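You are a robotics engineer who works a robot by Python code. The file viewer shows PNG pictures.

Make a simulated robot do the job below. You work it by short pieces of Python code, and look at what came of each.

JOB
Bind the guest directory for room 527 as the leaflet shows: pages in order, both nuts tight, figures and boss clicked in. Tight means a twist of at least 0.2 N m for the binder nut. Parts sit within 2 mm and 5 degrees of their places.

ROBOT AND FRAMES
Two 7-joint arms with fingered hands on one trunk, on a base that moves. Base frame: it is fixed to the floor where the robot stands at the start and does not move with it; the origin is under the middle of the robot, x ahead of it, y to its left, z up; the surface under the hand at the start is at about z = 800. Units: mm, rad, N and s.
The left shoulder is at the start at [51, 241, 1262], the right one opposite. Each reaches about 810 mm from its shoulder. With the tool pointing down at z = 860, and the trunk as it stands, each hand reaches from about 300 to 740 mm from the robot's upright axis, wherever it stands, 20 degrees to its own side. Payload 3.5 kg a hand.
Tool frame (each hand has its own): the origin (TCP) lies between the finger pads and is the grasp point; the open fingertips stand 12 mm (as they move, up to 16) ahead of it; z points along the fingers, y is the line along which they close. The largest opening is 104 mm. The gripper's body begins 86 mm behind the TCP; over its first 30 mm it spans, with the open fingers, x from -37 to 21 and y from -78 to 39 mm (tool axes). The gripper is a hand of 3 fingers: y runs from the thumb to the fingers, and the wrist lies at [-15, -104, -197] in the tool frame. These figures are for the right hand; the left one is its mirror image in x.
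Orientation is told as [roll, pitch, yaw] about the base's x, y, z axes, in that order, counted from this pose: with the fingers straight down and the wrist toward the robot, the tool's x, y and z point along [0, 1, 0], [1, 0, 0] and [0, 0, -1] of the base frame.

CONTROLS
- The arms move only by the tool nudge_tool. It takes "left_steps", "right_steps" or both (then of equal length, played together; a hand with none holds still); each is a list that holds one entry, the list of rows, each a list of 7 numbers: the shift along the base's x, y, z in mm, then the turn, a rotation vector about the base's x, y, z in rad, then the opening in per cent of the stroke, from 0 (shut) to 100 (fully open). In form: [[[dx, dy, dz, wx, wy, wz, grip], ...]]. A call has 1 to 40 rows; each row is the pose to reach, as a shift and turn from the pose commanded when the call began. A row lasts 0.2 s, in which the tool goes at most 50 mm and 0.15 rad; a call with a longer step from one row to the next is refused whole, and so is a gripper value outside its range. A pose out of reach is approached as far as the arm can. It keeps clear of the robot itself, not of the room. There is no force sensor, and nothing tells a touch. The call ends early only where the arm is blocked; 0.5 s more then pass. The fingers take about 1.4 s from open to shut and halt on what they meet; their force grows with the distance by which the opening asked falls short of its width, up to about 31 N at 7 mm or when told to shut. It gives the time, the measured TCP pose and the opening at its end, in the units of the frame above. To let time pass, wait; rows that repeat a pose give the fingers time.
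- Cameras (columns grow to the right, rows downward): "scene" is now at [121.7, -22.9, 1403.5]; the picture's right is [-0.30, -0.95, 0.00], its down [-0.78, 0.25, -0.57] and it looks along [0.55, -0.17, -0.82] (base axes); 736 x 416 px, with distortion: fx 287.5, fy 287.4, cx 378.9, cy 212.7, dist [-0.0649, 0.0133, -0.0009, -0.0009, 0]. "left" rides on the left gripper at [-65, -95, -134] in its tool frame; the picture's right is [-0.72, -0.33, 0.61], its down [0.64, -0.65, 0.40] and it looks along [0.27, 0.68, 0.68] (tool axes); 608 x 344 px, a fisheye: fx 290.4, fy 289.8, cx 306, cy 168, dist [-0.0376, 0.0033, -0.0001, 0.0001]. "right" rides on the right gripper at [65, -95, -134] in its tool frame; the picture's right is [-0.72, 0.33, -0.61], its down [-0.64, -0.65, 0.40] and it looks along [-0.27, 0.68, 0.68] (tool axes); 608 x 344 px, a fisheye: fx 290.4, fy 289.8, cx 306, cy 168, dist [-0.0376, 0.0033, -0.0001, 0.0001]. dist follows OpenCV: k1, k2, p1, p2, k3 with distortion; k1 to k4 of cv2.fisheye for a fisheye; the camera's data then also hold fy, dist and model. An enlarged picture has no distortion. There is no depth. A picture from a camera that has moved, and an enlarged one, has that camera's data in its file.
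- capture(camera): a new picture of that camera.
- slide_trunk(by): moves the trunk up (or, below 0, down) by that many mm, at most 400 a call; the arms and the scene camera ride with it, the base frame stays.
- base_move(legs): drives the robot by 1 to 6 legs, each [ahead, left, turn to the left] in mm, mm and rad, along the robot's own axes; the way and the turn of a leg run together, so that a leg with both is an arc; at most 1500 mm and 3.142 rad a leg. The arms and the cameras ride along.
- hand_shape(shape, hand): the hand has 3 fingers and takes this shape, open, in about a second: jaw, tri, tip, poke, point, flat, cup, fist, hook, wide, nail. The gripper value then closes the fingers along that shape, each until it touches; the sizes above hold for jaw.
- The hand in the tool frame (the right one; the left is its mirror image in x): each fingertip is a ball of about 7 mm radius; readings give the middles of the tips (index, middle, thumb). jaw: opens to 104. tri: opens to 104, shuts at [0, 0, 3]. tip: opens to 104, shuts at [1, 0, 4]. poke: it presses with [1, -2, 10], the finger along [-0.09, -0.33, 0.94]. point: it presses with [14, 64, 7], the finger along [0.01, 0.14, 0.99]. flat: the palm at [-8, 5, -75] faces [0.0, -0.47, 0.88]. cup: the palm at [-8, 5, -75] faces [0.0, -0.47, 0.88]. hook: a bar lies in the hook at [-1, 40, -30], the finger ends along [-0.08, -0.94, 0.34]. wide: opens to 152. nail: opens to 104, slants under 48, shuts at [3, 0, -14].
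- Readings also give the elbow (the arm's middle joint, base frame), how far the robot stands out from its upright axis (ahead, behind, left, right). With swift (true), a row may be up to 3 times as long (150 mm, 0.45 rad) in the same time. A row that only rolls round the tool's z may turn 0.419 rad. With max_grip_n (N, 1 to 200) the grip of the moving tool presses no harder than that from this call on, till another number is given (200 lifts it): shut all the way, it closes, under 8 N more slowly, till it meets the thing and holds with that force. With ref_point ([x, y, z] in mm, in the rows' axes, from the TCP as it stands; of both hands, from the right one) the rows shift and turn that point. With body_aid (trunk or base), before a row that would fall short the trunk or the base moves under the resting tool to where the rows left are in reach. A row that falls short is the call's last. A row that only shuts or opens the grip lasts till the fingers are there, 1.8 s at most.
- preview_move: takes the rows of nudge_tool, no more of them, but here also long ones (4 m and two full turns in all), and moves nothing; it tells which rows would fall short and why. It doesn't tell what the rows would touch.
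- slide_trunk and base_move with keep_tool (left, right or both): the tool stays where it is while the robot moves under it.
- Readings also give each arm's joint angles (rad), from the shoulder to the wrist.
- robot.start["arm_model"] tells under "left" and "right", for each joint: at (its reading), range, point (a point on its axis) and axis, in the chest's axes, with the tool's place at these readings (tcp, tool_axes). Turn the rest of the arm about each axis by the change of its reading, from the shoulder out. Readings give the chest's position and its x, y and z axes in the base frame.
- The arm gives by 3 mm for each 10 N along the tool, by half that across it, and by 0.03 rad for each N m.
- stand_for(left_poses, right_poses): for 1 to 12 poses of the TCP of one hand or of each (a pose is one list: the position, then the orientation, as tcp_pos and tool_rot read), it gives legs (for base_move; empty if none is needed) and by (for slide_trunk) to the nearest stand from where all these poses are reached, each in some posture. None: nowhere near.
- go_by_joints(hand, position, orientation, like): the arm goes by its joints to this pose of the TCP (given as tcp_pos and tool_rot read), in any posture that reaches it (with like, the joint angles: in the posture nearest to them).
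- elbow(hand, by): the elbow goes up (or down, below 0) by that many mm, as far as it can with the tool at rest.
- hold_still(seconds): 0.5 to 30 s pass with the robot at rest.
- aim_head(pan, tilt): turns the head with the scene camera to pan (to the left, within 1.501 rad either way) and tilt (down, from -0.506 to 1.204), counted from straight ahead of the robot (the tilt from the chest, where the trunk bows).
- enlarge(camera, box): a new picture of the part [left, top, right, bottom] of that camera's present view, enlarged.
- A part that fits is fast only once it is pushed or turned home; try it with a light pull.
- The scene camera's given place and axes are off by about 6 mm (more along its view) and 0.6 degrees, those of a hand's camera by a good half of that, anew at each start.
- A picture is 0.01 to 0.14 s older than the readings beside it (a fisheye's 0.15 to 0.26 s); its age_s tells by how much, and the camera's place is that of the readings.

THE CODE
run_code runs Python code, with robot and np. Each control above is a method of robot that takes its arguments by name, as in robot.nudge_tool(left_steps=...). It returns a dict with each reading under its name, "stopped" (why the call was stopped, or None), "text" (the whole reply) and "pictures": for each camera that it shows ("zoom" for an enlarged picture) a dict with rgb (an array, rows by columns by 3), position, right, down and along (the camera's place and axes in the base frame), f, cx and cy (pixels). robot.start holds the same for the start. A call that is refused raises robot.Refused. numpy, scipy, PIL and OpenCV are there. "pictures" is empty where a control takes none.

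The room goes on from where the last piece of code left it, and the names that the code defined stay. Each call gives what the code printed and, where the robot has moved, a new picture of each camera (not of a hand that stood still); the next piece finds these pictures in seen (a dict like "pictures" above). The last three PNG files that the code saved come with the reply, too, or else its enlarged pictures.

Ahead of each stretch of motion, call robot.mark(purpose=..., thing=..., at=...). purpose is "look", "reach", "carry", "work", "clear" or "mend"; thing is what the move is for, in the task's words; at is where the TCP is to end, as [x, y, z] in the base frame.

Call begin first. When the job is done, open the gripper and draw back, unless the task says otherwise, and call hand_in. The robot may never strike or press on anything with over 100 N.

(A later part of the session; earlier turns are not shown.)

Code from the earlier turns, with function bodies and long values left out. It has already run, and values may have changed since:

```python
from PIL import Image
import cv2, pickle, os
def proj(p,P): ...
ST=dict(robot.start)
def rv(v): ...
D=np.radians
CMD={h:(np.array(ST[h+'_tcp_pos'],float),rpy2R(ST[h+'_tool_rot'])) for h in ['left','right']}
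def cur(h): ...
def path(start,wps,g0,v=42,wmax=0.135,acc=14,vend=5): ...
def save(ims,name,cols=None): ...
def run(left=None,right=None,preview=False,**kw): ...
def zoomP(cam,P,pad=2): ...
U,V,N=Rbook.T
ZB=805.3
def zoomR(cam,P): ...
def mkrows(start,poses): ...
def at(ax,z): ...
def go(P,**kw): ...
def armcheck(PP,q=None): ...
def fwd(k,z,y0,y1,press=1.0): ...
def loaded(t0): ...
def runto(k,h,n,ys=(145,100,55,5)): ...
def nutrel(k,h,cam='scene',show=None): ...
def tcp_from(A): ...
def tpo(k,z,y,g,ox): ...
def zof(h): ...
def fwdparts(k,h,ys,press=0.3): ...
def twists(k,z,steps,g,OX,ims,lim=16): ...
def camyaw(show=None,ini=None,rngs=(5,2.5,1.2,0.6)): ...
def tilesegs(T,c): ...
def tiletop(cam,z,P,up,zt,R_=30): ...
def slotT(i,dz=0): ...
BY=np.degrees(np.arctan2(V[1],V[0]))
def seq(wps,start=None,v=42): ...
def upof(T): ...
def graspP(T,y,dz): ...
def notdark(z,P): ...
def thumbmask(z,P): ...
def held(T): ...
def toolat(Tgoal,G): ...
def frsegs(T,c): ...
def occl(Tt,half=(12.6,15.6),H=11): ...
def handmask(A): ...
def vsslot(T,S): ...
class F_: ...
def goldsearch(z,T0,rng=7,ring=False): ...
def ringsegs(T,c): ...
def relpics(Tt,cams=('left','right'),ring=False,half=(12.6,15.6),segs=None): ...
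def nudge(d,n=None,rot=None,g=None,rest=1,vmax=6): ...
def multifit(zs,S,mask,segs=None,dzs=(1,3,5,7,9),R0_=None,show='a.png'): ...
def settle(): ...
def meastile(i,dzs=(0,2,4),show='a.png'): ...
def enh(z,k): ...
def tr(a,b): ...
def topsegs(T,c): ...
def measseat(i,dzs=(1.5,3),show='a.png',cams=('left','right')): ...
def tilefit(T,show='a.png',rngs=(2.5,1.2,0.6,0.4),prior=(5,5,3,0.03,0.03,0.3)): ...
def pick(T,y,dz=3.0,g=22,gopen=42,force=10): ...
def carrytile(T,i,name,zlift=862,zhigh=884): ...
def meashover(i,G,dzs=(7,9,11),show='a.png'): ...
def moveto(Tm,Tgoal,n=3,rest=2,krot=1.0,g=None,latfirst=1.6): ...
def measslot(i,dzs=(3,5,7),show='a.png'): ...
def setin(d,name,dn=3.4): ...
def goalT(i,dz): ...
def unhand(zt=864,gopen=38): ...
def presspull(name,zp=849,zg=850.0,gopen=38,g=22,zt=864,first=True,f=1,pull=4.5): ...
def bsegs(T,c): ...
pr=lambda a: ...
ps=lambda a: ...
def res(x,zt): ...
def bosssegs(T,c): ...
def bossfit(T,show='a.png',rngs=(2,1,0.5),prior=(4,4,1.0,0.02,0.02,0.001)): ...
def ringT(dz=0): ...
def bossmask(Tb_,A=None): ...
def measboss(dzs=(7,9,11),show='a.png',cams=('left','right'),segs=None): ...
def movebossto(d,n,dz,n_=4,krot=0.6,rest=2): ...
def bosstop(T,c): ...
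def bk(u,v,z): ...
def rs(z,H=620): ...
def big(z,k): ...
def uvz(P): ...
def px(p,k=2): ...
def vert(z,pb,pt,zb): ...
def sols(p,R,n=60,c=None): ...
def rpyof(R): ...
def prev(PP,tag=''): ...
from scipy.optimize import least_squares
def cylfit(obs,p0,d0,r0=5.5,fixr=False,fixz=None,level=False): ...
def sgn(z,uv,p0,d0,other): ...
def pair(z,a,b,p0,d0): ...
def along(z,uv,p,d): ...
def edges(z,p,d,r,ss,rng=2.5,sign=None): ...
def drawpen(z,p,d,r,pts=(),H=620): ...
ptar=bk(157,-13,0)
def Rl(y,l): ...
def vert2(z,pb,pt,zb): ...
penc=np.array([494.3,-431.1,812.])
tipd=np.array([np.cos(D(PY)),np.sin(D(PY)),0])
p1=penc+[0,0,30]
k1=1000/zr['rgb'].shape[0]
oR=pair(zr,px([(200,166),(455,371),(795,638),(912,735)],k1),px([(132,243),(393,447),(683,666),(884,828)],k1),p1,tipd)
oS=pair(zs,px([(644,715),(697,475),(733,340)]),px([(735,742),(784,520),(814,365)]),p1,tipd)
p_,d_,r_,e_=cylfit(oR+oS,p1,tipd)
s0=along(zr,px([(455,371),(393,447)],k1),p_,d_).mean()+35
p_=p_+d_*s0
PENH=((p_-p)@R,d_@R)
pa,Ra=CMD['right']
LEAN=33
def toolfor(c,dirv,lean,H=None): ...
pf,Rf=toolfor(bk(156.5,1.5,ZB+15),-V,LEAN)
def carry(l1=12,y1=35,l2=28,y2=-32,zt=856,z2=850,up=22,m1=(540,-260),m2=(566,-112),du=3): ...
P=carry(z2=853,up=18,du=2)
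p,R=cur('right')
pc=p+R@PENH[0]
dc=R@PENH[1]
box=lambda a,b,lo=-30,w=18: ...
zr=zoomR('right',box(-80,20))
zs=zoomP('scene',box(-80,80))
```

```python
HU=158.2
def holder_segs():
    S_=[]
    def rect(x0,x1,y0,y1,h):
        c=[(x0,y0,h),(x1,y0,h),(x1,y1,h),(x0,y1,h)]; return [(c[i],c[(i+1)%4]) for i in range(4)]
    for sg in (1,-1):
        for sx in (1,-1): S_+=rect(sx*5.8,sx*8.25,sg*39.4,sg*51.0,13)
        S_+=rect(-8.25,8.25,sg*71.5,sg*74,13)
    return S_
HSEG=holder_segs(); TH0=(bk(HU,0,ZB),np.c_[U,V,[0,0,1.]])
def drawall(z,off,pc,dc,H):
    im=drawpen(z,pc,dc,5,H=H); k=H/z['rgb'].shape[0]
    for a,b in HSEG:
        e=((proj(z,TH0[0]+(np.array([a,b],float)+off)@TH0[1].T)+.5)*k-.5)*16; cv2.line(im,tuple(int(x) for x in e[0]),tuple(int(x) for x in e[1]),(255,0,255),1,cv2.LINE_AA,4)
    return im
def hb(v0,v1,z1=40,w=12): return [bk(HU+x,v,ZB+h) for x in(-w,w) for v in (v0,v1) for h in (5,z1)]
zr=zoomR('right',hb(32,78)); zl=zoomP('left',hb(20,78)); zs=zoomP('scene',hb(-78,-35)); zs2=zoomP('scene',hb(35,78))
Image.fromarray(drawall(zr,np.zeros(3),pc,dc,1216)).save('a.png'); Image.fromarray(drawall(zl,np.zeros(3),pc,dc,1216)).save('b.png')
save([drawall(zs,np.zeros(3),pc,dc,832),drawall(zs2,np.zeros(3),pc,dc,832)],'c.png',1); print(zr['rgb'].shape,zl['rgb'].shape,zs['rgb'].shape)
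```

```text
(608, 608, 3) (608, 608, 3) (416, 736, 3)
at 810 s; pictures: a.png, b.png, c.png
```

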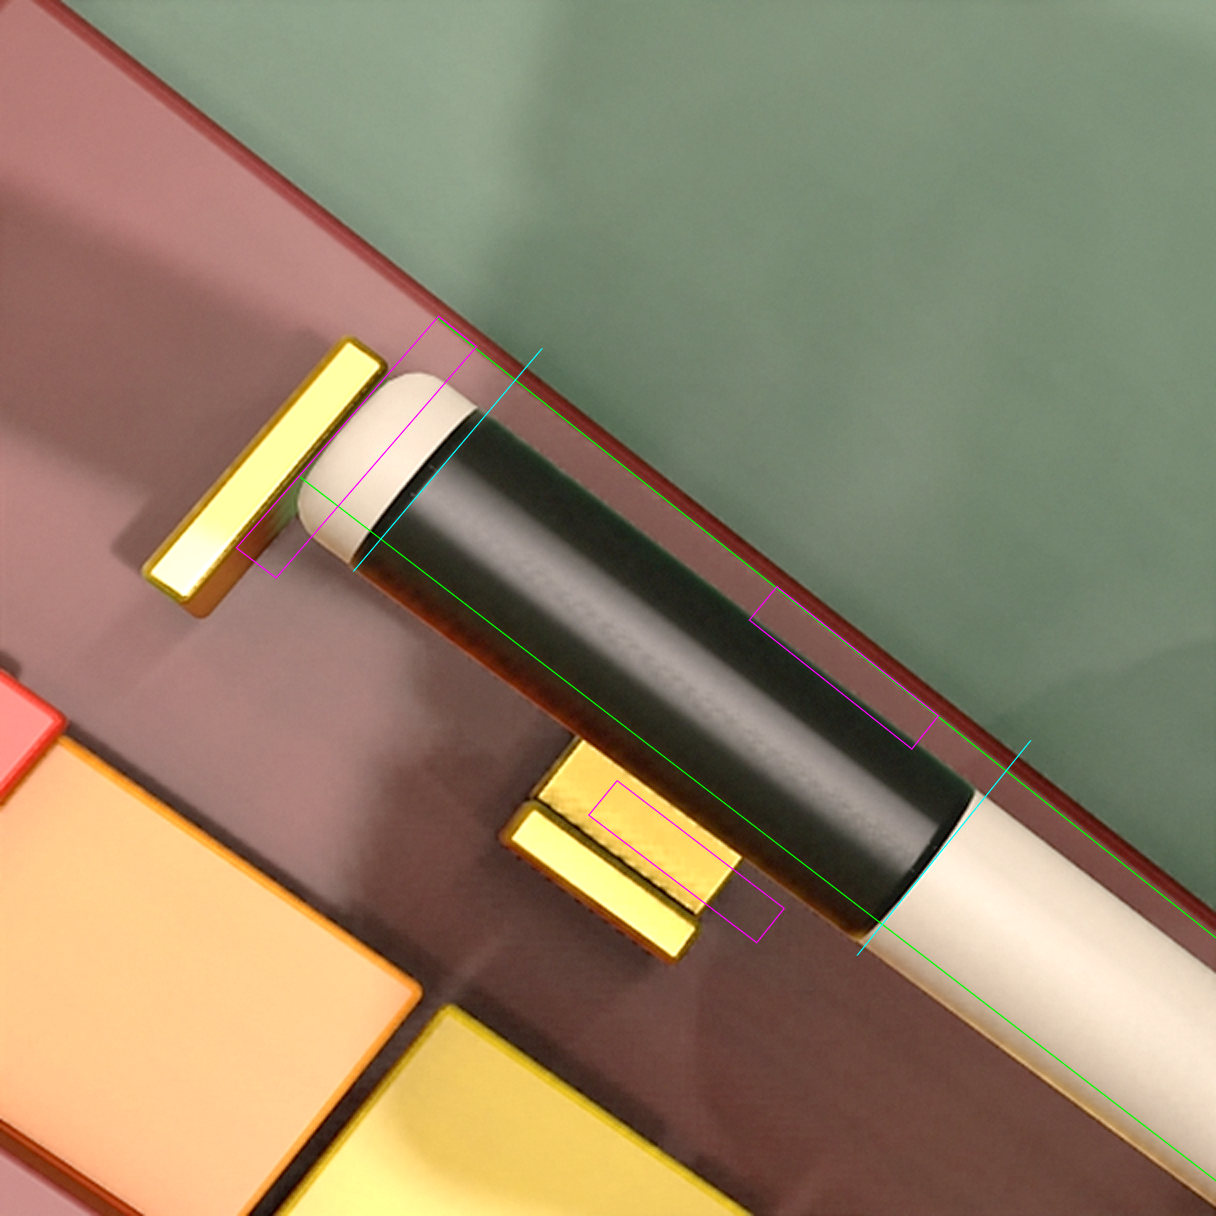

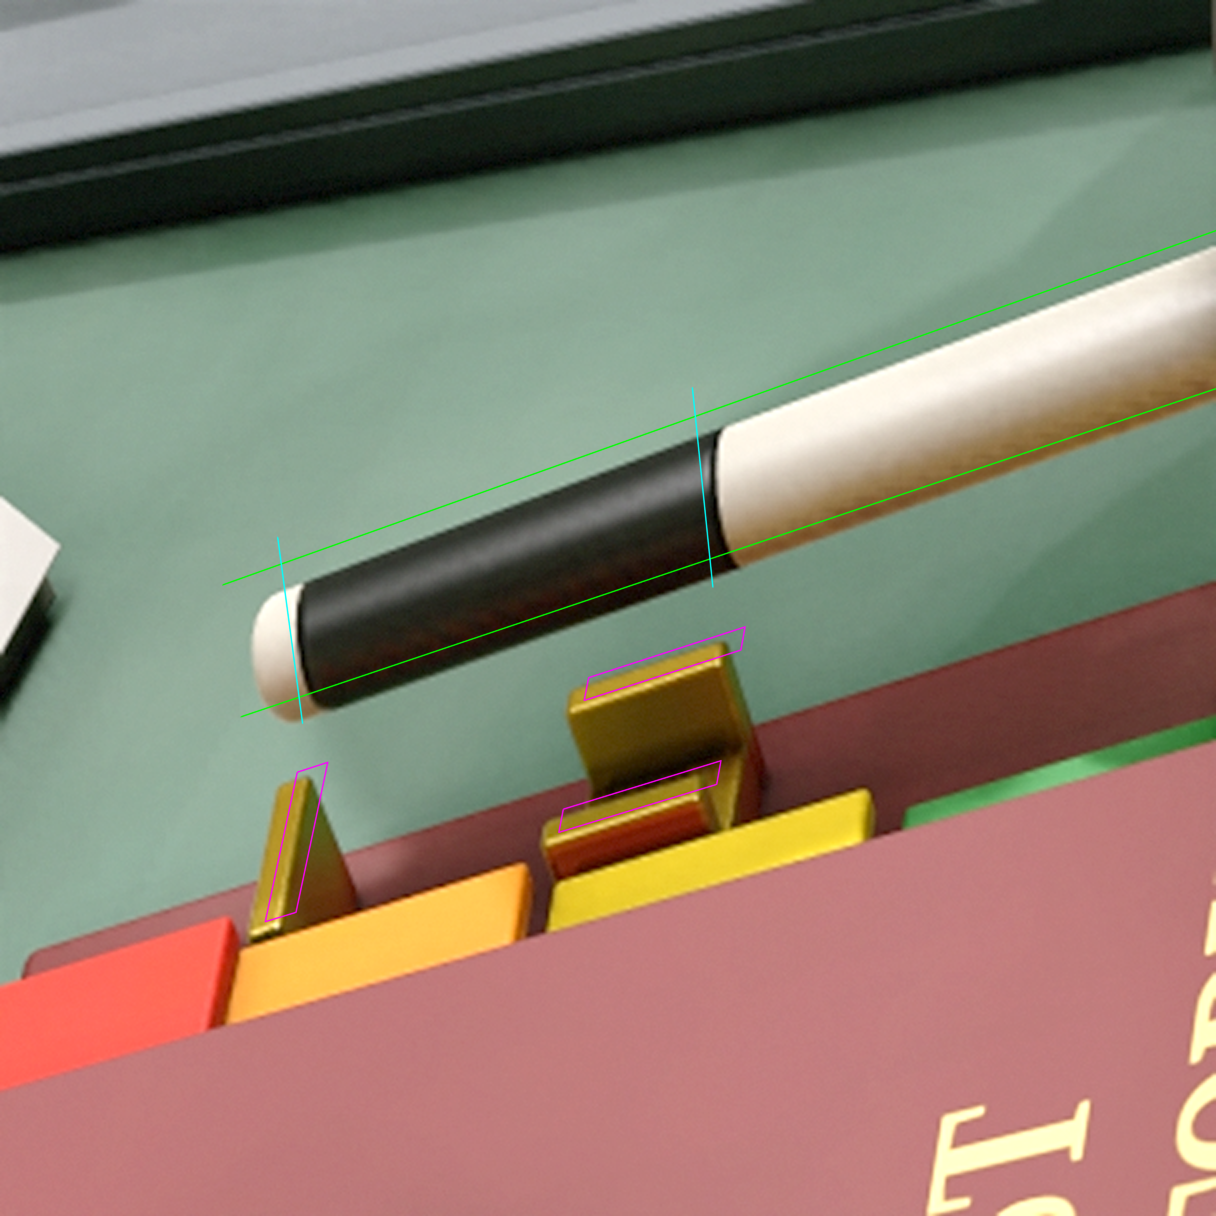

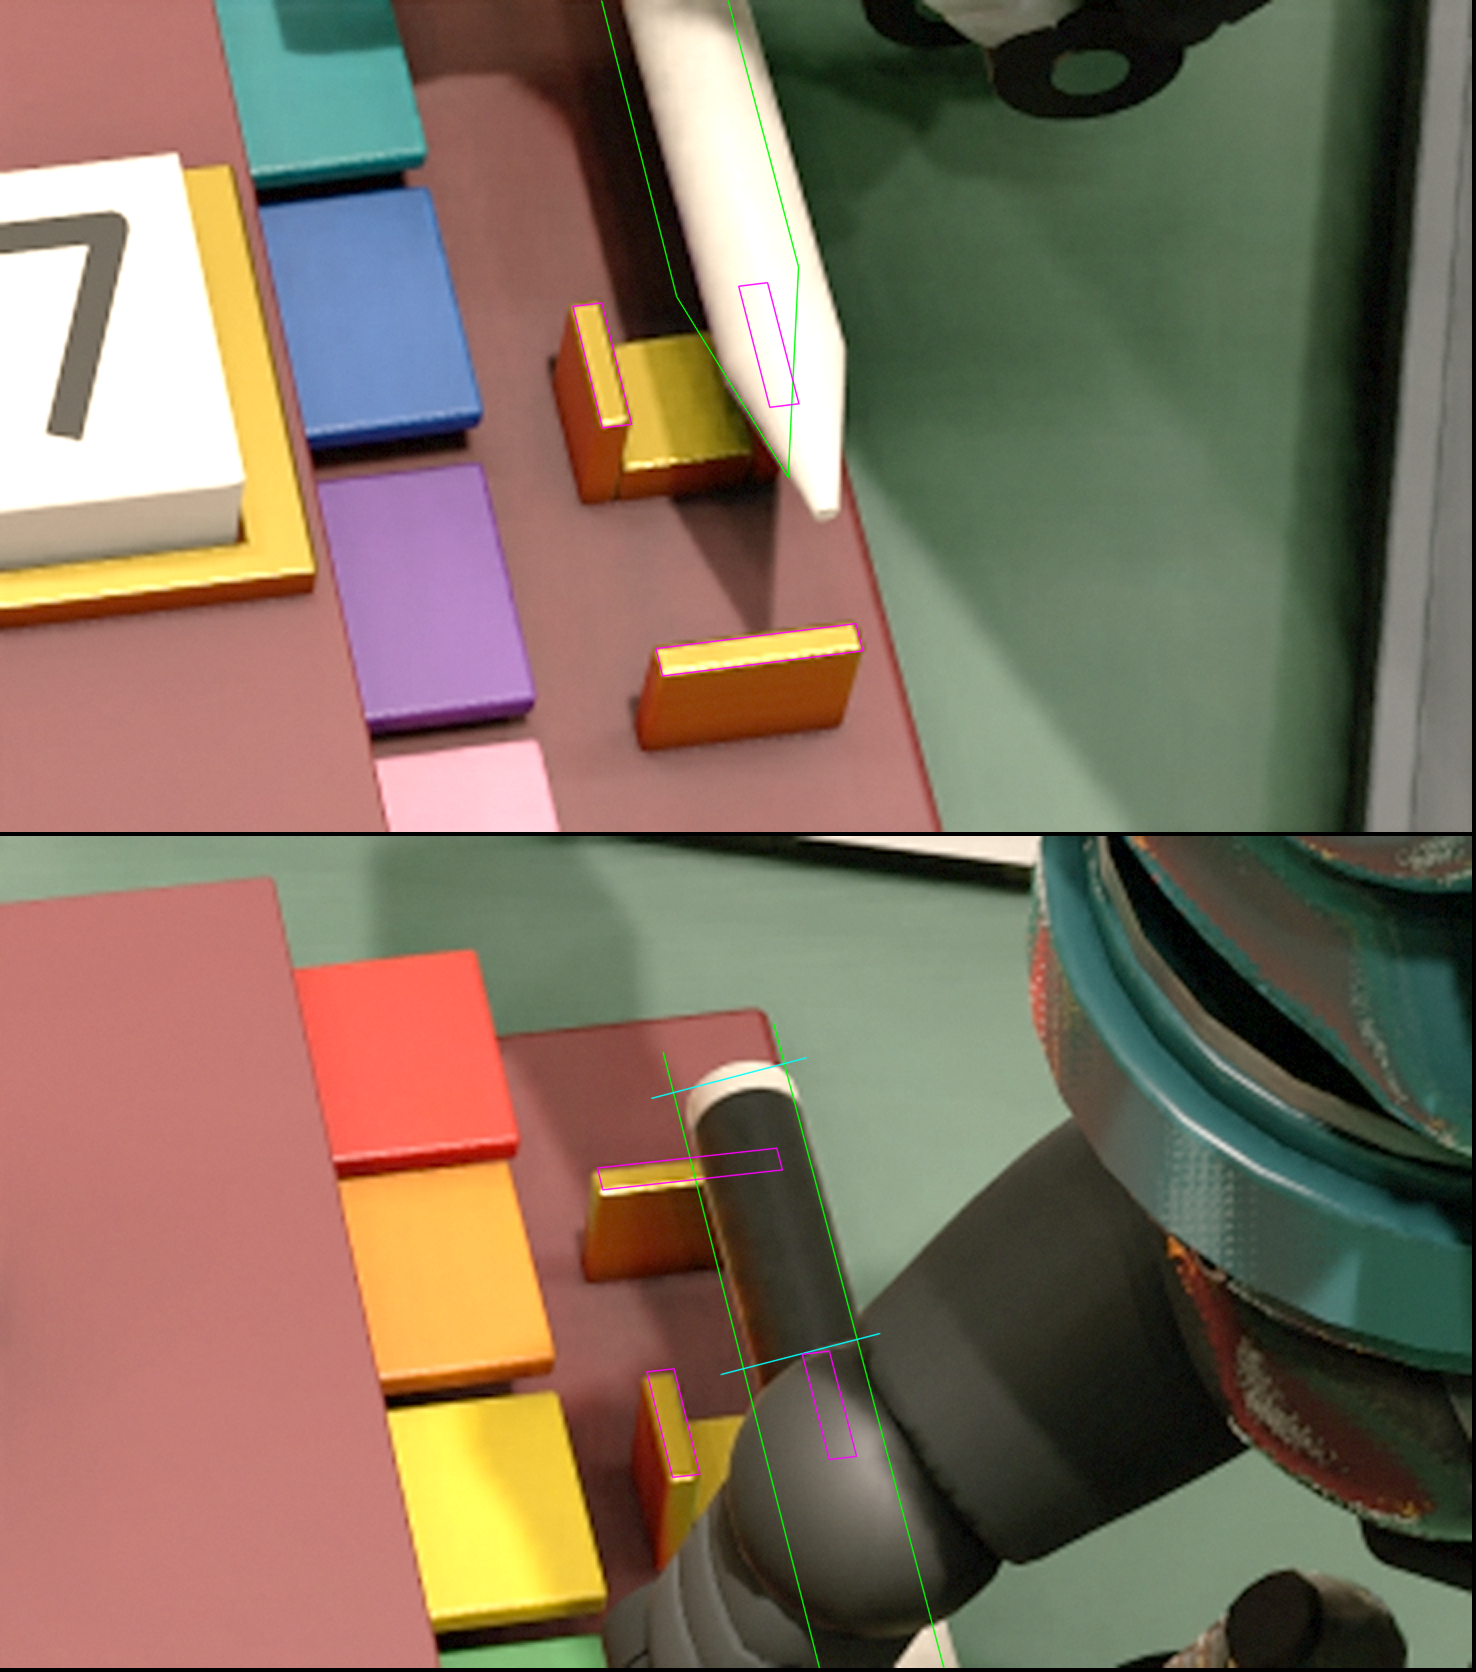

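```python
def regcam(z,pts,uv,wz=0.3):
    X=TH0[0]+np.array(pts,float)@TH0[1].T; va=np.array(z['along']); mm=np.linalg.norm(X.mean(0)-z['position'])/z['f']
    s=least_squares(lambda t:np.r_[((proj(z,X+t)-uv)*mm).ravel(),wz*(t@va)],np.zeros(3)); t=s.x
    G=dict(z); G['position']=np.array(z['position'])-t; print('  holder seen at',(t@TH0[1]).round(2),'res',np.abs(s.fun[:-1]).max().round(2)); return G,t
zrG,tR=regcam(zr,[(-8.25,74,13),(8.25,74,13),(8.25,71.5,13),(-8.25,71.5,13),(-8.25,51,13),(-5.8,51,13),(-5.8,39.4,13),(-8.25,39.4,13)],px([(142,573),(350,335),(388,366),(185,604),(505,838),(533,800),(703,927),(676,963)]))
zlG,tL=regcam(zl,[(8.25,74,13),(8.25,71.5,13),(-8.25,71.5,13),(-8.25,74,13),(8.25,51,13),(8.25,39.4,13),(5.8,39.4,13),(5.8,51,13),(-5.8,51,13),(-5.8,39.4,13),(-8.25,39.4,13),(-8.25,51,13)],px([(279,785),(311,774),(283,934),(249,943),(570,692),(727,640),(726,664),(567,715),(546,822),(703,774),(702,798),(543,846)]))
zsG,tS=regcam(zs,[(-8.25,-71.5,13),(8.25,-71.5,13),(8.25,-74,13),(-8.25,-74,13),(-8.25,-39.4,13),(-5.8,-51,13)],px([(656,649),(855,624),(862,651),(662,676),(572,305),(630,424)]))
zs2G,tS2=regcam(zs2,[(-8.25,74,13),(-8.25,71.5,13),(-8.25,51,13),(-5.8,39.4,13),(-8.25,39.4,13)],px([(594,334),(599,359),(643,539),(696,641),(669,644)]))
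oR=pair(zrG,px([(478,408),(976,791),(1216,974)]),px([(352,563),(860,942),(1210,1212)]),pc,dc)
oL=pair(zlG,px([(303,583),(725,428),(1216,245)]),px([(322,711),(740,567),(1216,400)]),pc,dc)
oS=pair(zsG,px([(625,0),(720,365)]),px([(745,0),(846,350)]),pc,dc)+pair(zs2G,px([(687,275),(762,548)]),px([(800,262),(860,480)]),pc,dc)
def hold(P): return (np.array(P)-TH0[0])@TH0[1]
for tag,o in (('all',oR+oL+oS),('RL',oR+oL),('LS',oL+oS)):
    p_,d_,r_,e_=cylfit(o,pc,dc)
    print(tag,hold(p_).round(2),(d_@TH0[1]).round(4),round(r_,2),round(e_,2),'cap R',along(zrG,px([(478,408),(352,563),(976,791),(863,940)]),p_,d_).round(1),'cap L',along(zlG,px([(303,583),(326,710),(725,428),(740,567)]),p_,d_).round(1),'tip',along(zsG,px([(828,515)]),p_,d_).round(1))
```

```text
holder seen at [-3.75  2.75 -1.  ] res 0.25
  holder seen at [-2.08  0.74  0.79] res 0.72
  holder seen at [-0.04 -0.04  0.03] res 0.1
  holder seen at [-0.32 -0.2  -0.21] res 0.18
all [ 3.09  2.03 30.68] [ 0.   -1.    0.02] 4.91 0.48 cap R [-63.4 -63.2 -32.3 -32.1] cap L [-63.6 -63.3 -32.5 -32.6] tip [73.3]
RL [ 3.46  2.03 30.48] [ 0.01 -1.    0.01] 4.94 0.23 cap R [-63.3 -63.2 -32.3 -32.1] cap L [-63.6 -63.3 -32.6 -32.7] tip [73.]
LS [ 2.89  2.03 30.92] [ 0.01 -1.    0.02] 4.87 0.21 cap R [-63.3 -63.2 -32.3 -32.1] cap L [-63.5 -63.2 -32.5 -32.5] tip [73.4]
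at 810 s; pictures: none, as the robot has not moved
```

```python
RH=TH0[1]
def penmove(ch,dh,ct,dlean=0):
    """command pose that takes the pen from (ch,dh) to ct (holder frame), pointing along -V"""
    p,R=cur('right'); piv=p+R@PENH[0]; a=RH@dh; w=np.cross(a,-V); Q=rv(V*D(dlean))@rv(w)
    pa,Ra=CMD['right']; return piv+Q@(pa-piv)+RH@(np.array(ct)-ch),Q@Ra
ch=np.array([3.1,-0.5,30.7]); dh=np.array([0.005,-1,0.018])
pt,Rt=penmove(ch,dh,[0,0,20],-7)
P=seq([dict(p=pt,R=Rt,g=0)],v=7); print(len(P))
robot.mark(purpose='carry',thing='pen',at=[float(x) for x in pt-[0,0,7]])
if run(right=mkrows(CMD['right'],P),preview=True): go(P+[P[-1]]*2); print(ST['right_fingertips'])
pc=TH0[0]+RH@[0,0,20]; dc=-V
zr=zoomR('right',hb(32,78,30)); zl=zoomP('left',hb(20,78,30)); zs=zoomP('scene',hb(-78,-35,30)); zs2=zoomP('scene',hb(35,78,30))
def shifted(z,t): G=dict(z); G['position']=np.array(z['position'])-t; return G
Image.fromarray(drawall(shifted(zr,tR),np.zeros(3),pc,dc,1216)).save('a.png'); Image.fromarray(drawall(shifted(zl,tL),np.zeros(3),pc,dc,1216)).save('b.png')
save([drawall(shifted(zs,tS),np.zeros(3),pc,dc,832),drawall(shifted(zs2,tS2),np.zeros(3),pc,dc,832)],'c.png',1)
```

```text
2
2 rows; every row is in reach
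right t 810.5 tcp [549.6 -58.3 815.3] err [ 0.52 -0.15 -0.37] mrad [-2. -2.  7.] w 6.9 q [ 0.37  0.22 -0.34  1.66  0.12 -1.93  2.09] elb [360.9, -282.3, 987.2] chestz 1265.0 stop None
[[4.2, 9.2, -14.5], [-9.4, -2.6, -56.9], [2.0, -12.8, -16.0]]
at 811 s; pictures: scene, right, a.png, b.png, c.png
```

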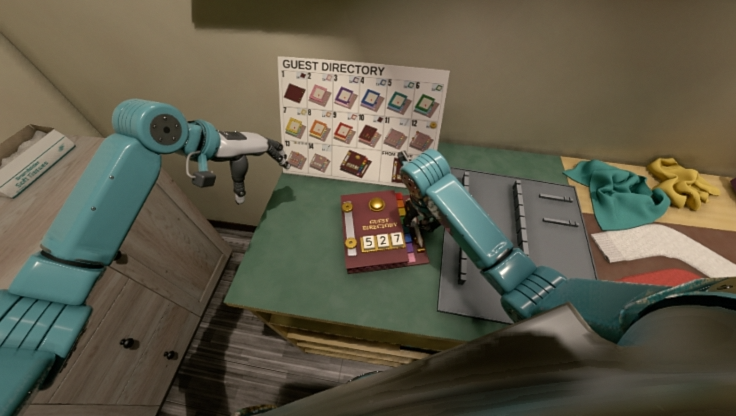

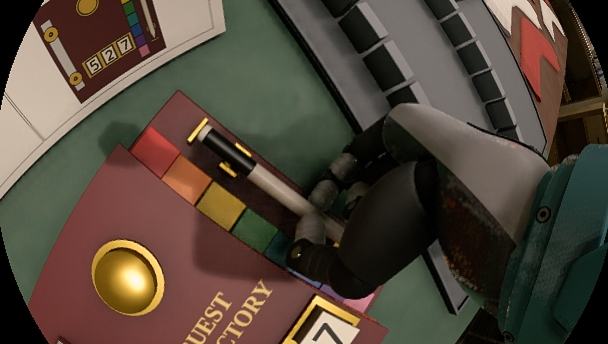

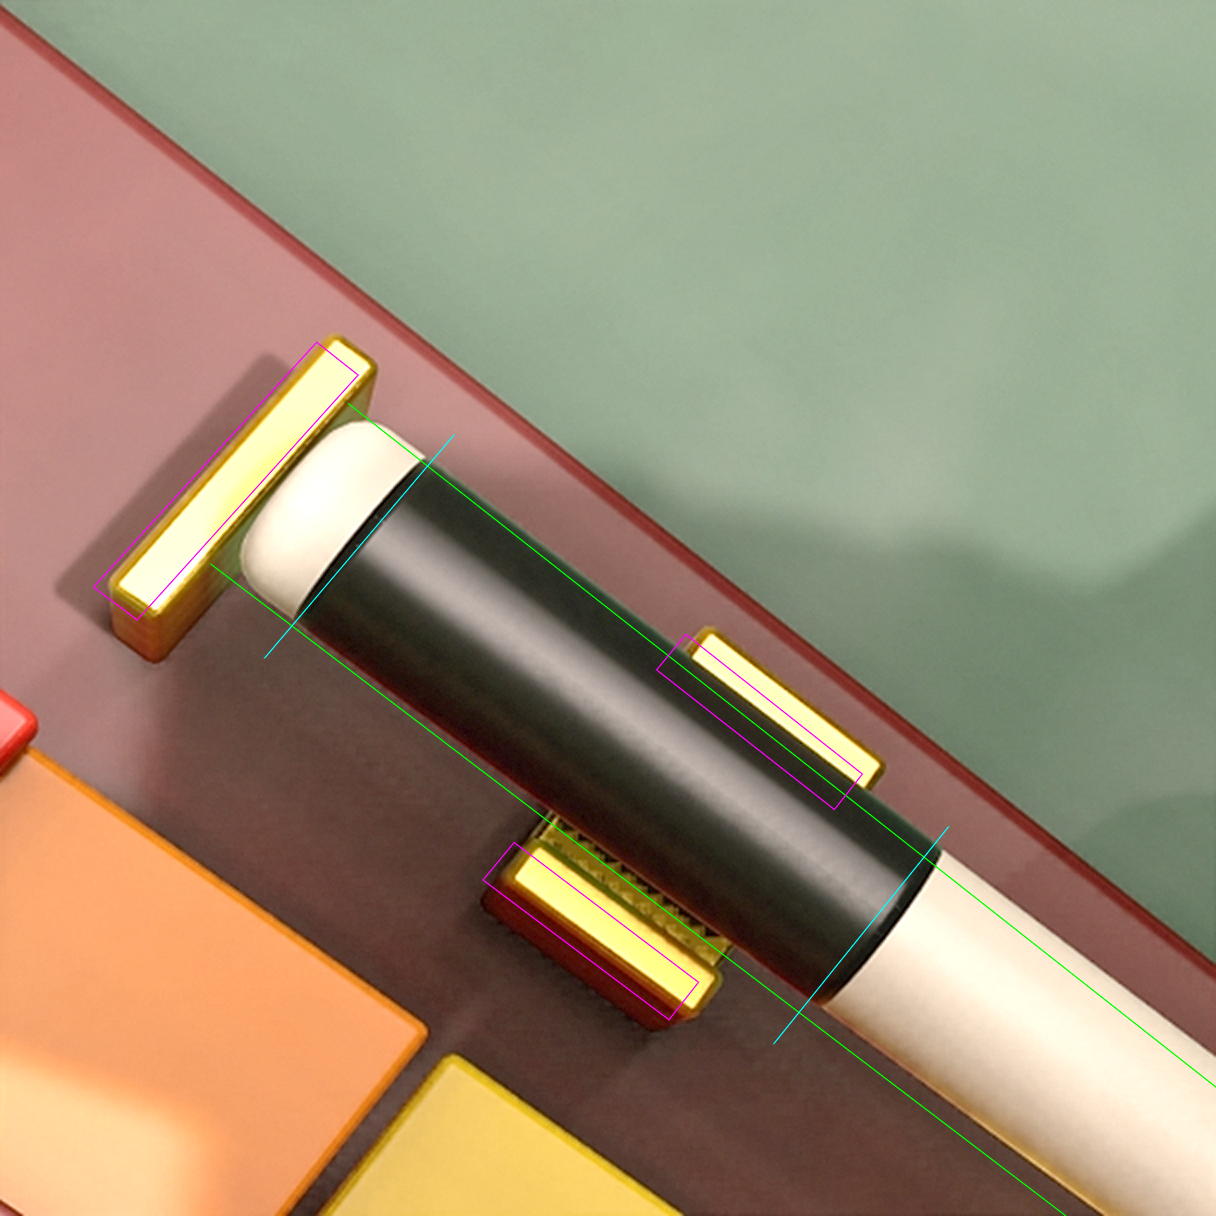

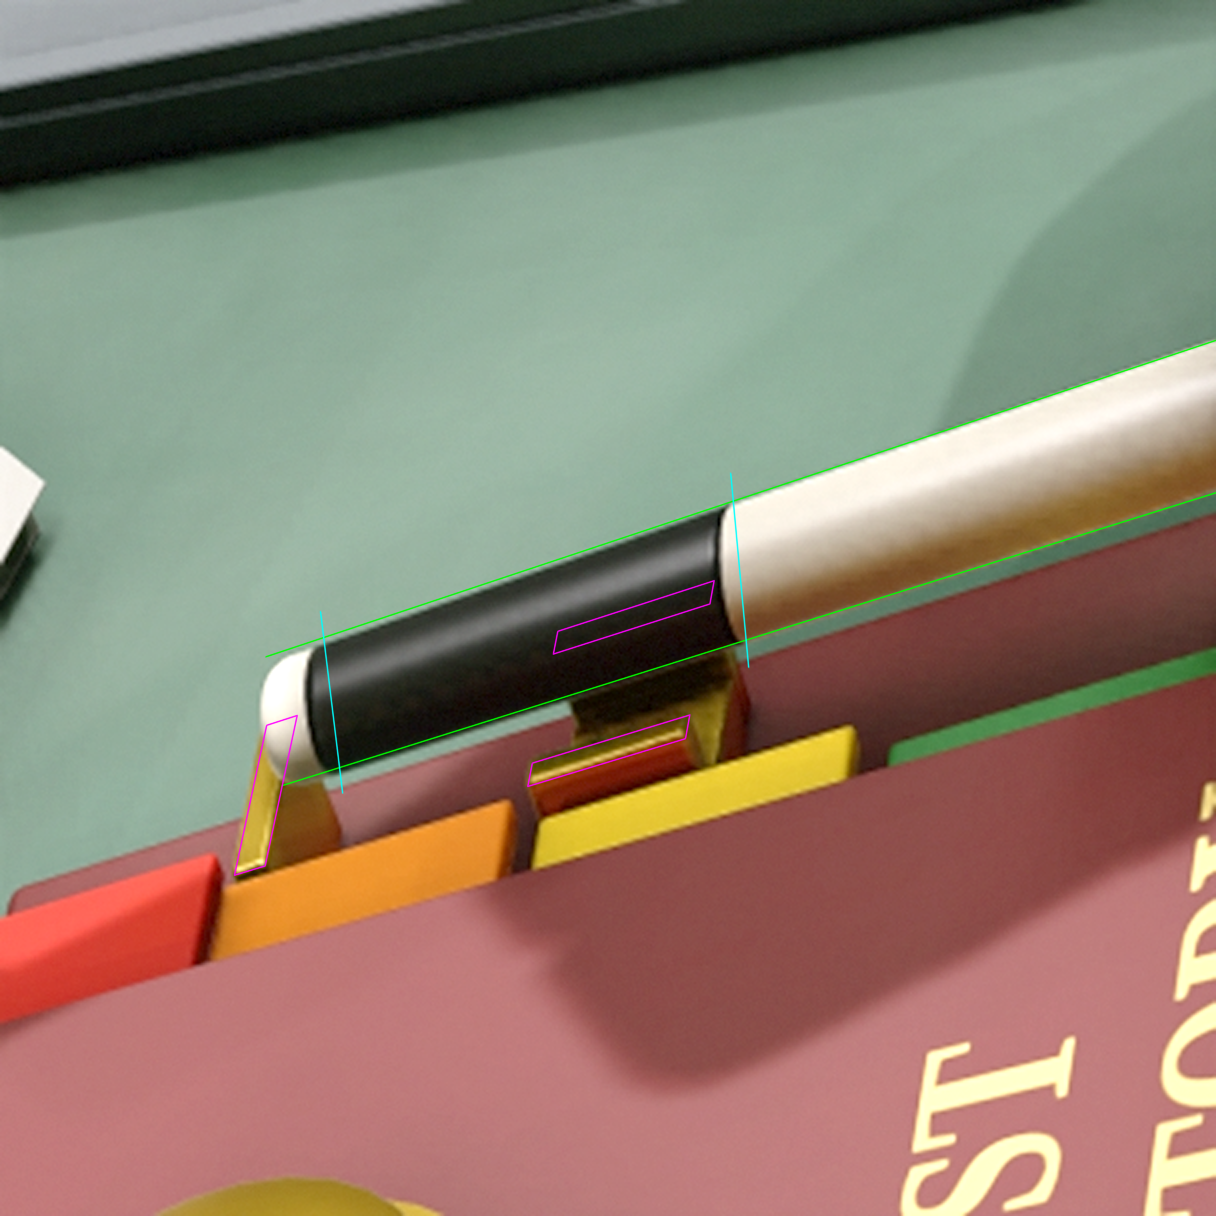

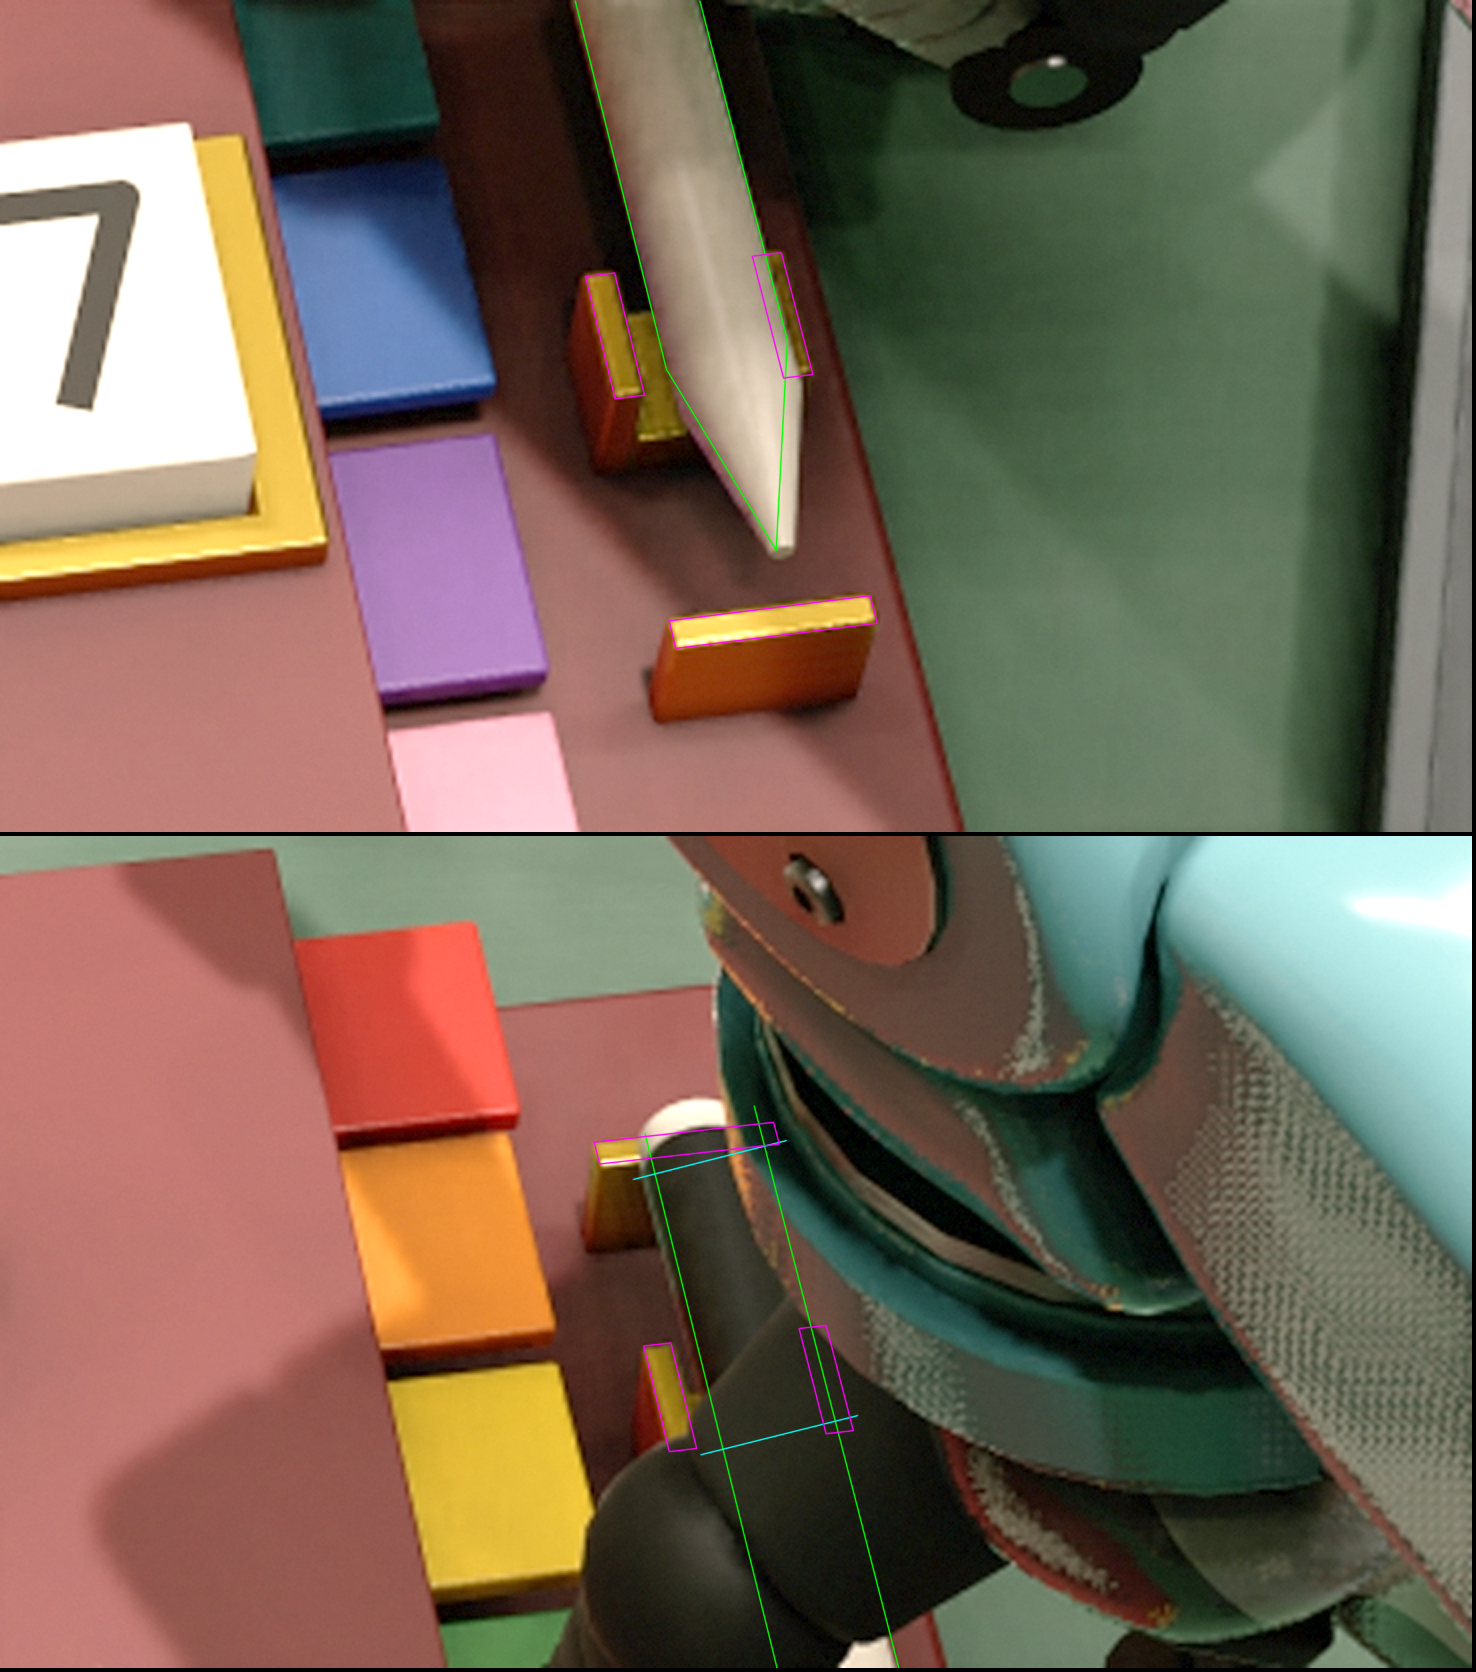

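```python
pa,Ra=CMD['right']
nudge(U*0.2-V*0.3+[0,0,-7.3],n=3,rest=2); print(ST['right_fingertips'])
pc=TH0[0]+RH@[0,0,13]
def look(pc,dc=None,names=('a.png','b.png')):
    global zr,zl,zs
    dc=-V if dc is None else dc
    zr=zoomR('right',hb(-20,78,30)); zl=zoomP('left',hb(20,78,30)); zs=zoomP('scene',hb(-78,-35,30))
    save([drawall(shifted(zr,tR),np.zeros(3),pc,dc,980),drawall(shifted(zl,tL),np.zeros(3),pc,dc,980)],names[0]); Image.fromarray(drawall(shifted(zs,tS),np.zeros(3),pc,dc,832)).save(names[1])
look(pc)
```

```text
right t 811.6 tcp [551.5 -57.4 807.7] err [ 2.62  1.05 -0.67] mrad [-1. -2.  6.] w 6.9 q [ 0.37  0.22 -0.34  1.64  0.11 -1.9   2.09] elb [363.0, -282.9, 985.1] chestz 1265.0 stop None
[[4.2, 9.2, -14.5], [-9.4, -2.6, -56.9], [2.0, -12.8, -16.0]]
at 812 s; pictures: scene, right, a.png, b.png
```

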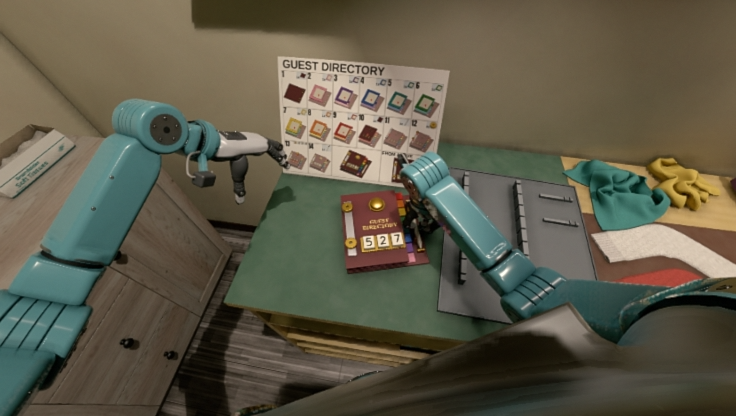

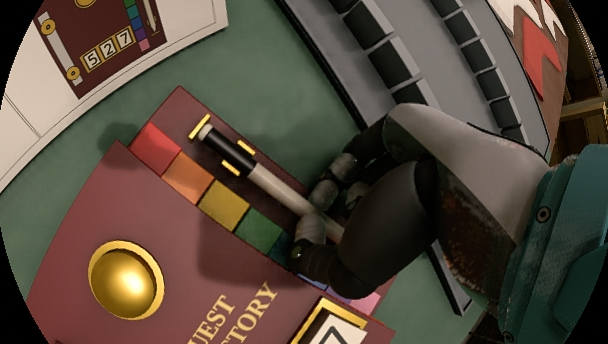

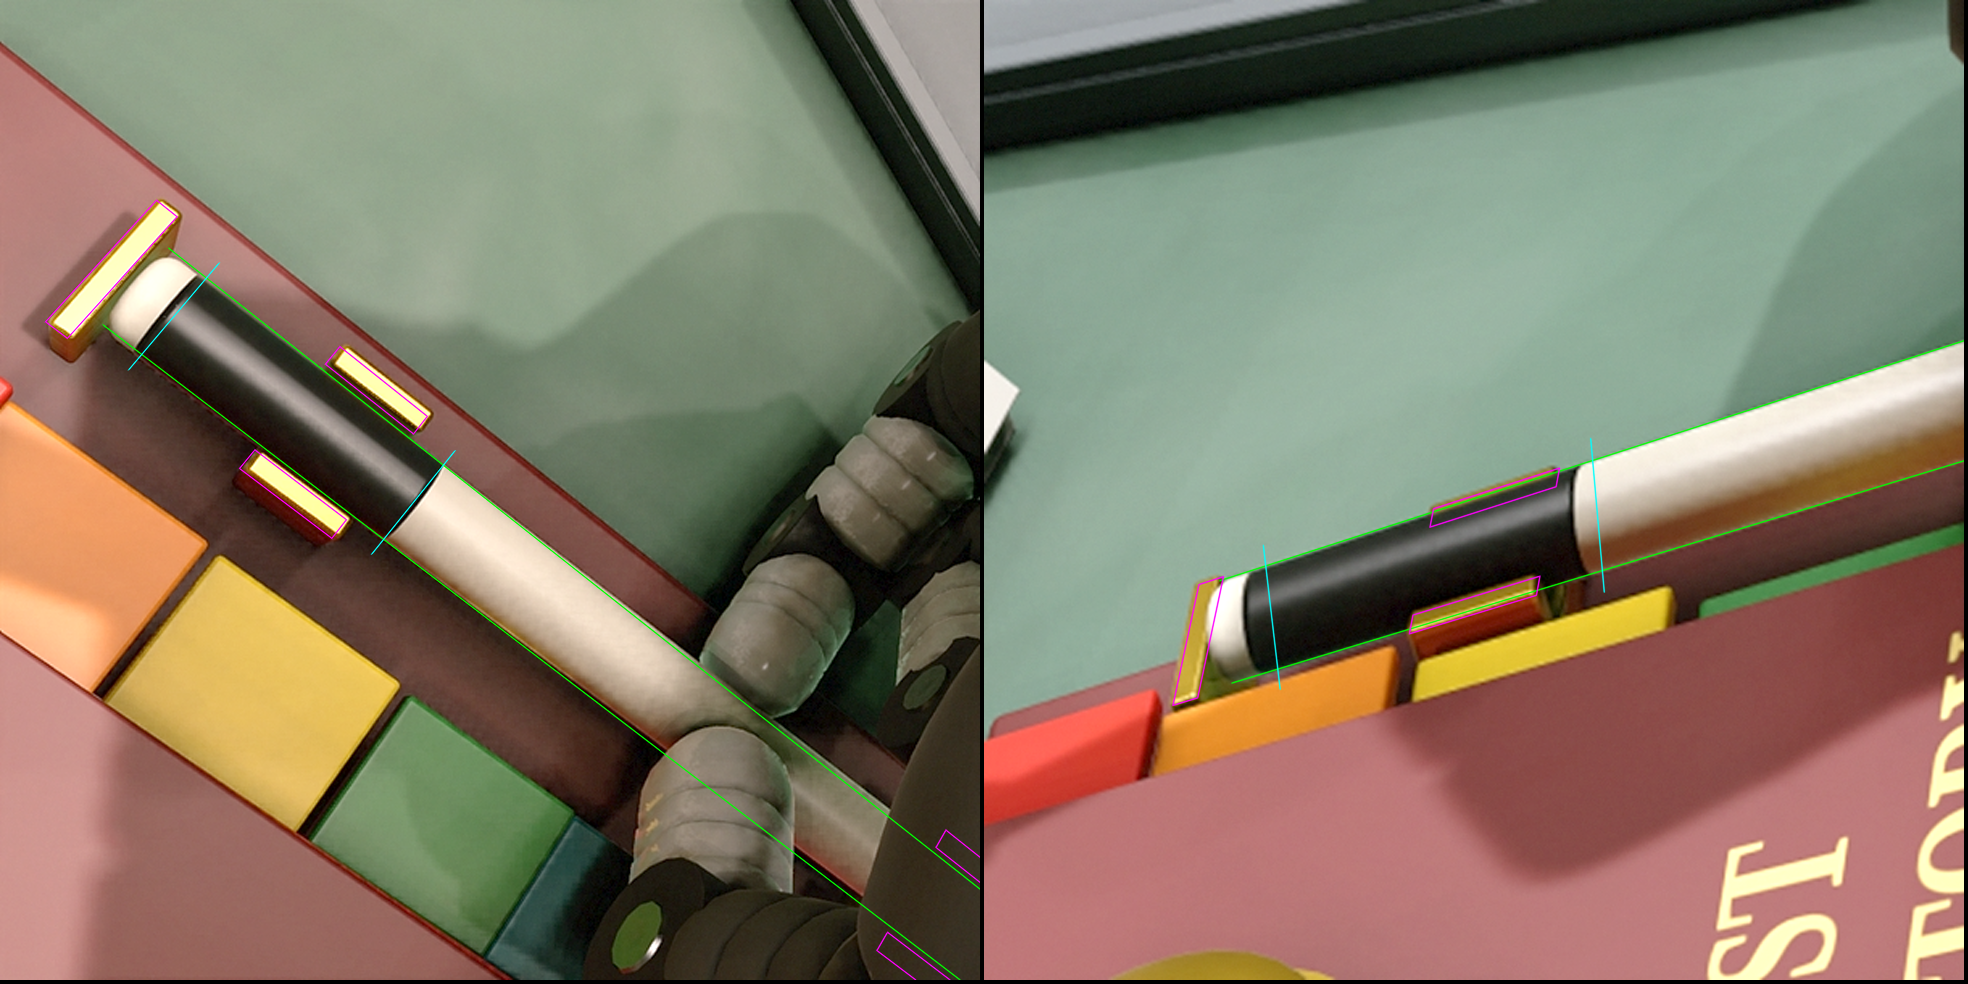

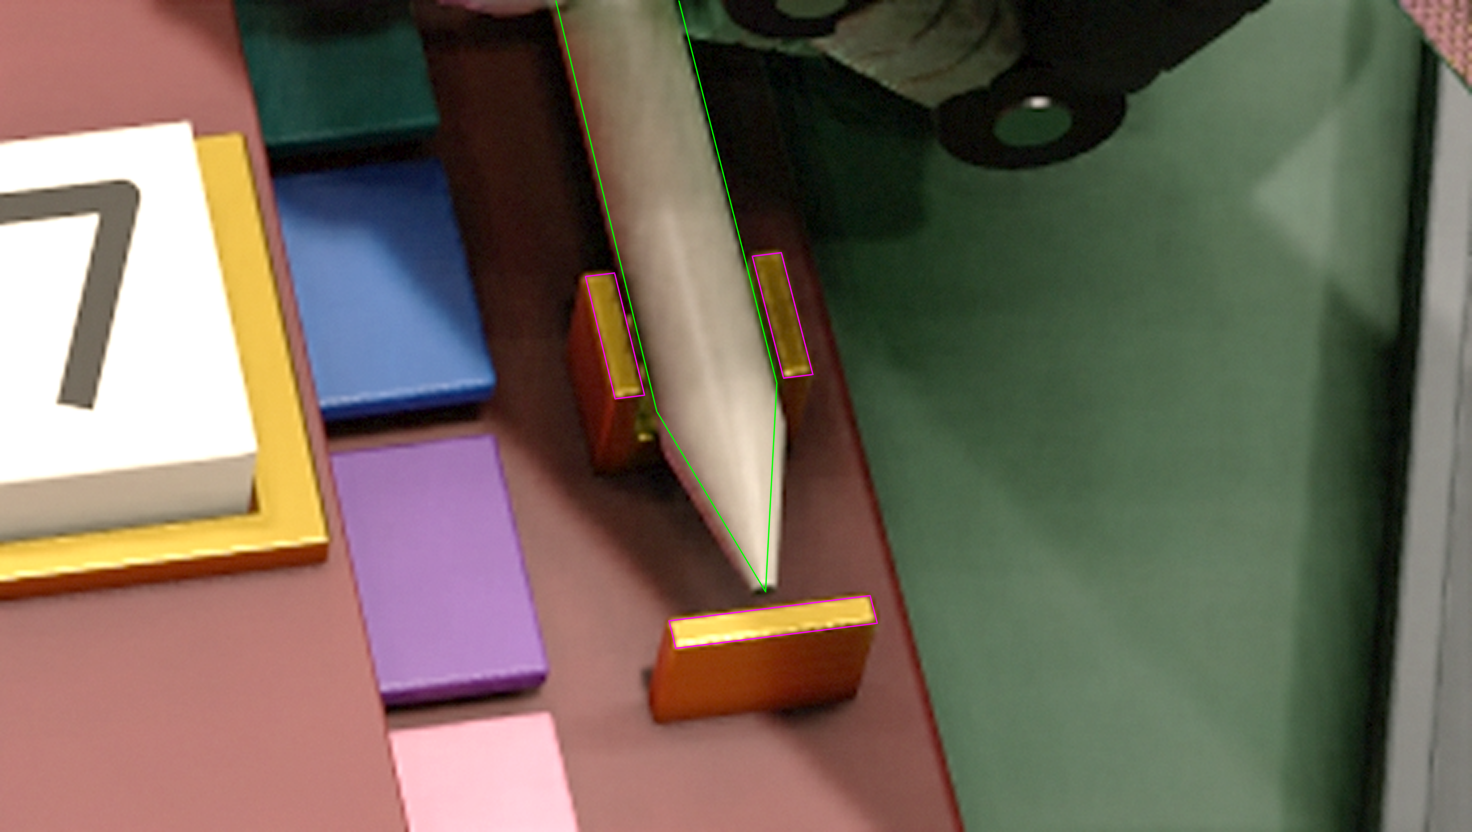

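```python
nudge(-V*0.8+[0,0,-3.2],n=2,rest=2); print(ST['right_fingertips'])
pc=TH0[0]+RH@[0,0,10]; look(pc)
```

```text
right t 812.7 tcp [550.  -59.3 805.4] err [ 1.85 -0.53  0.23] mrad [-2. -2.  7.] w 7.0 q [ 0.36  0.22 -0.34  1.64  0.11 -1.89  2.09] elb [358.8, -280.7, 983.0] chestz 1265.0 stop None
[[4.2, 9.2, -14.5], [-9.4, -2.6, -56.9], [2.0, -12.8, -16.0]]
at 813 s; pictures: scene, right, a.png, b.png
```

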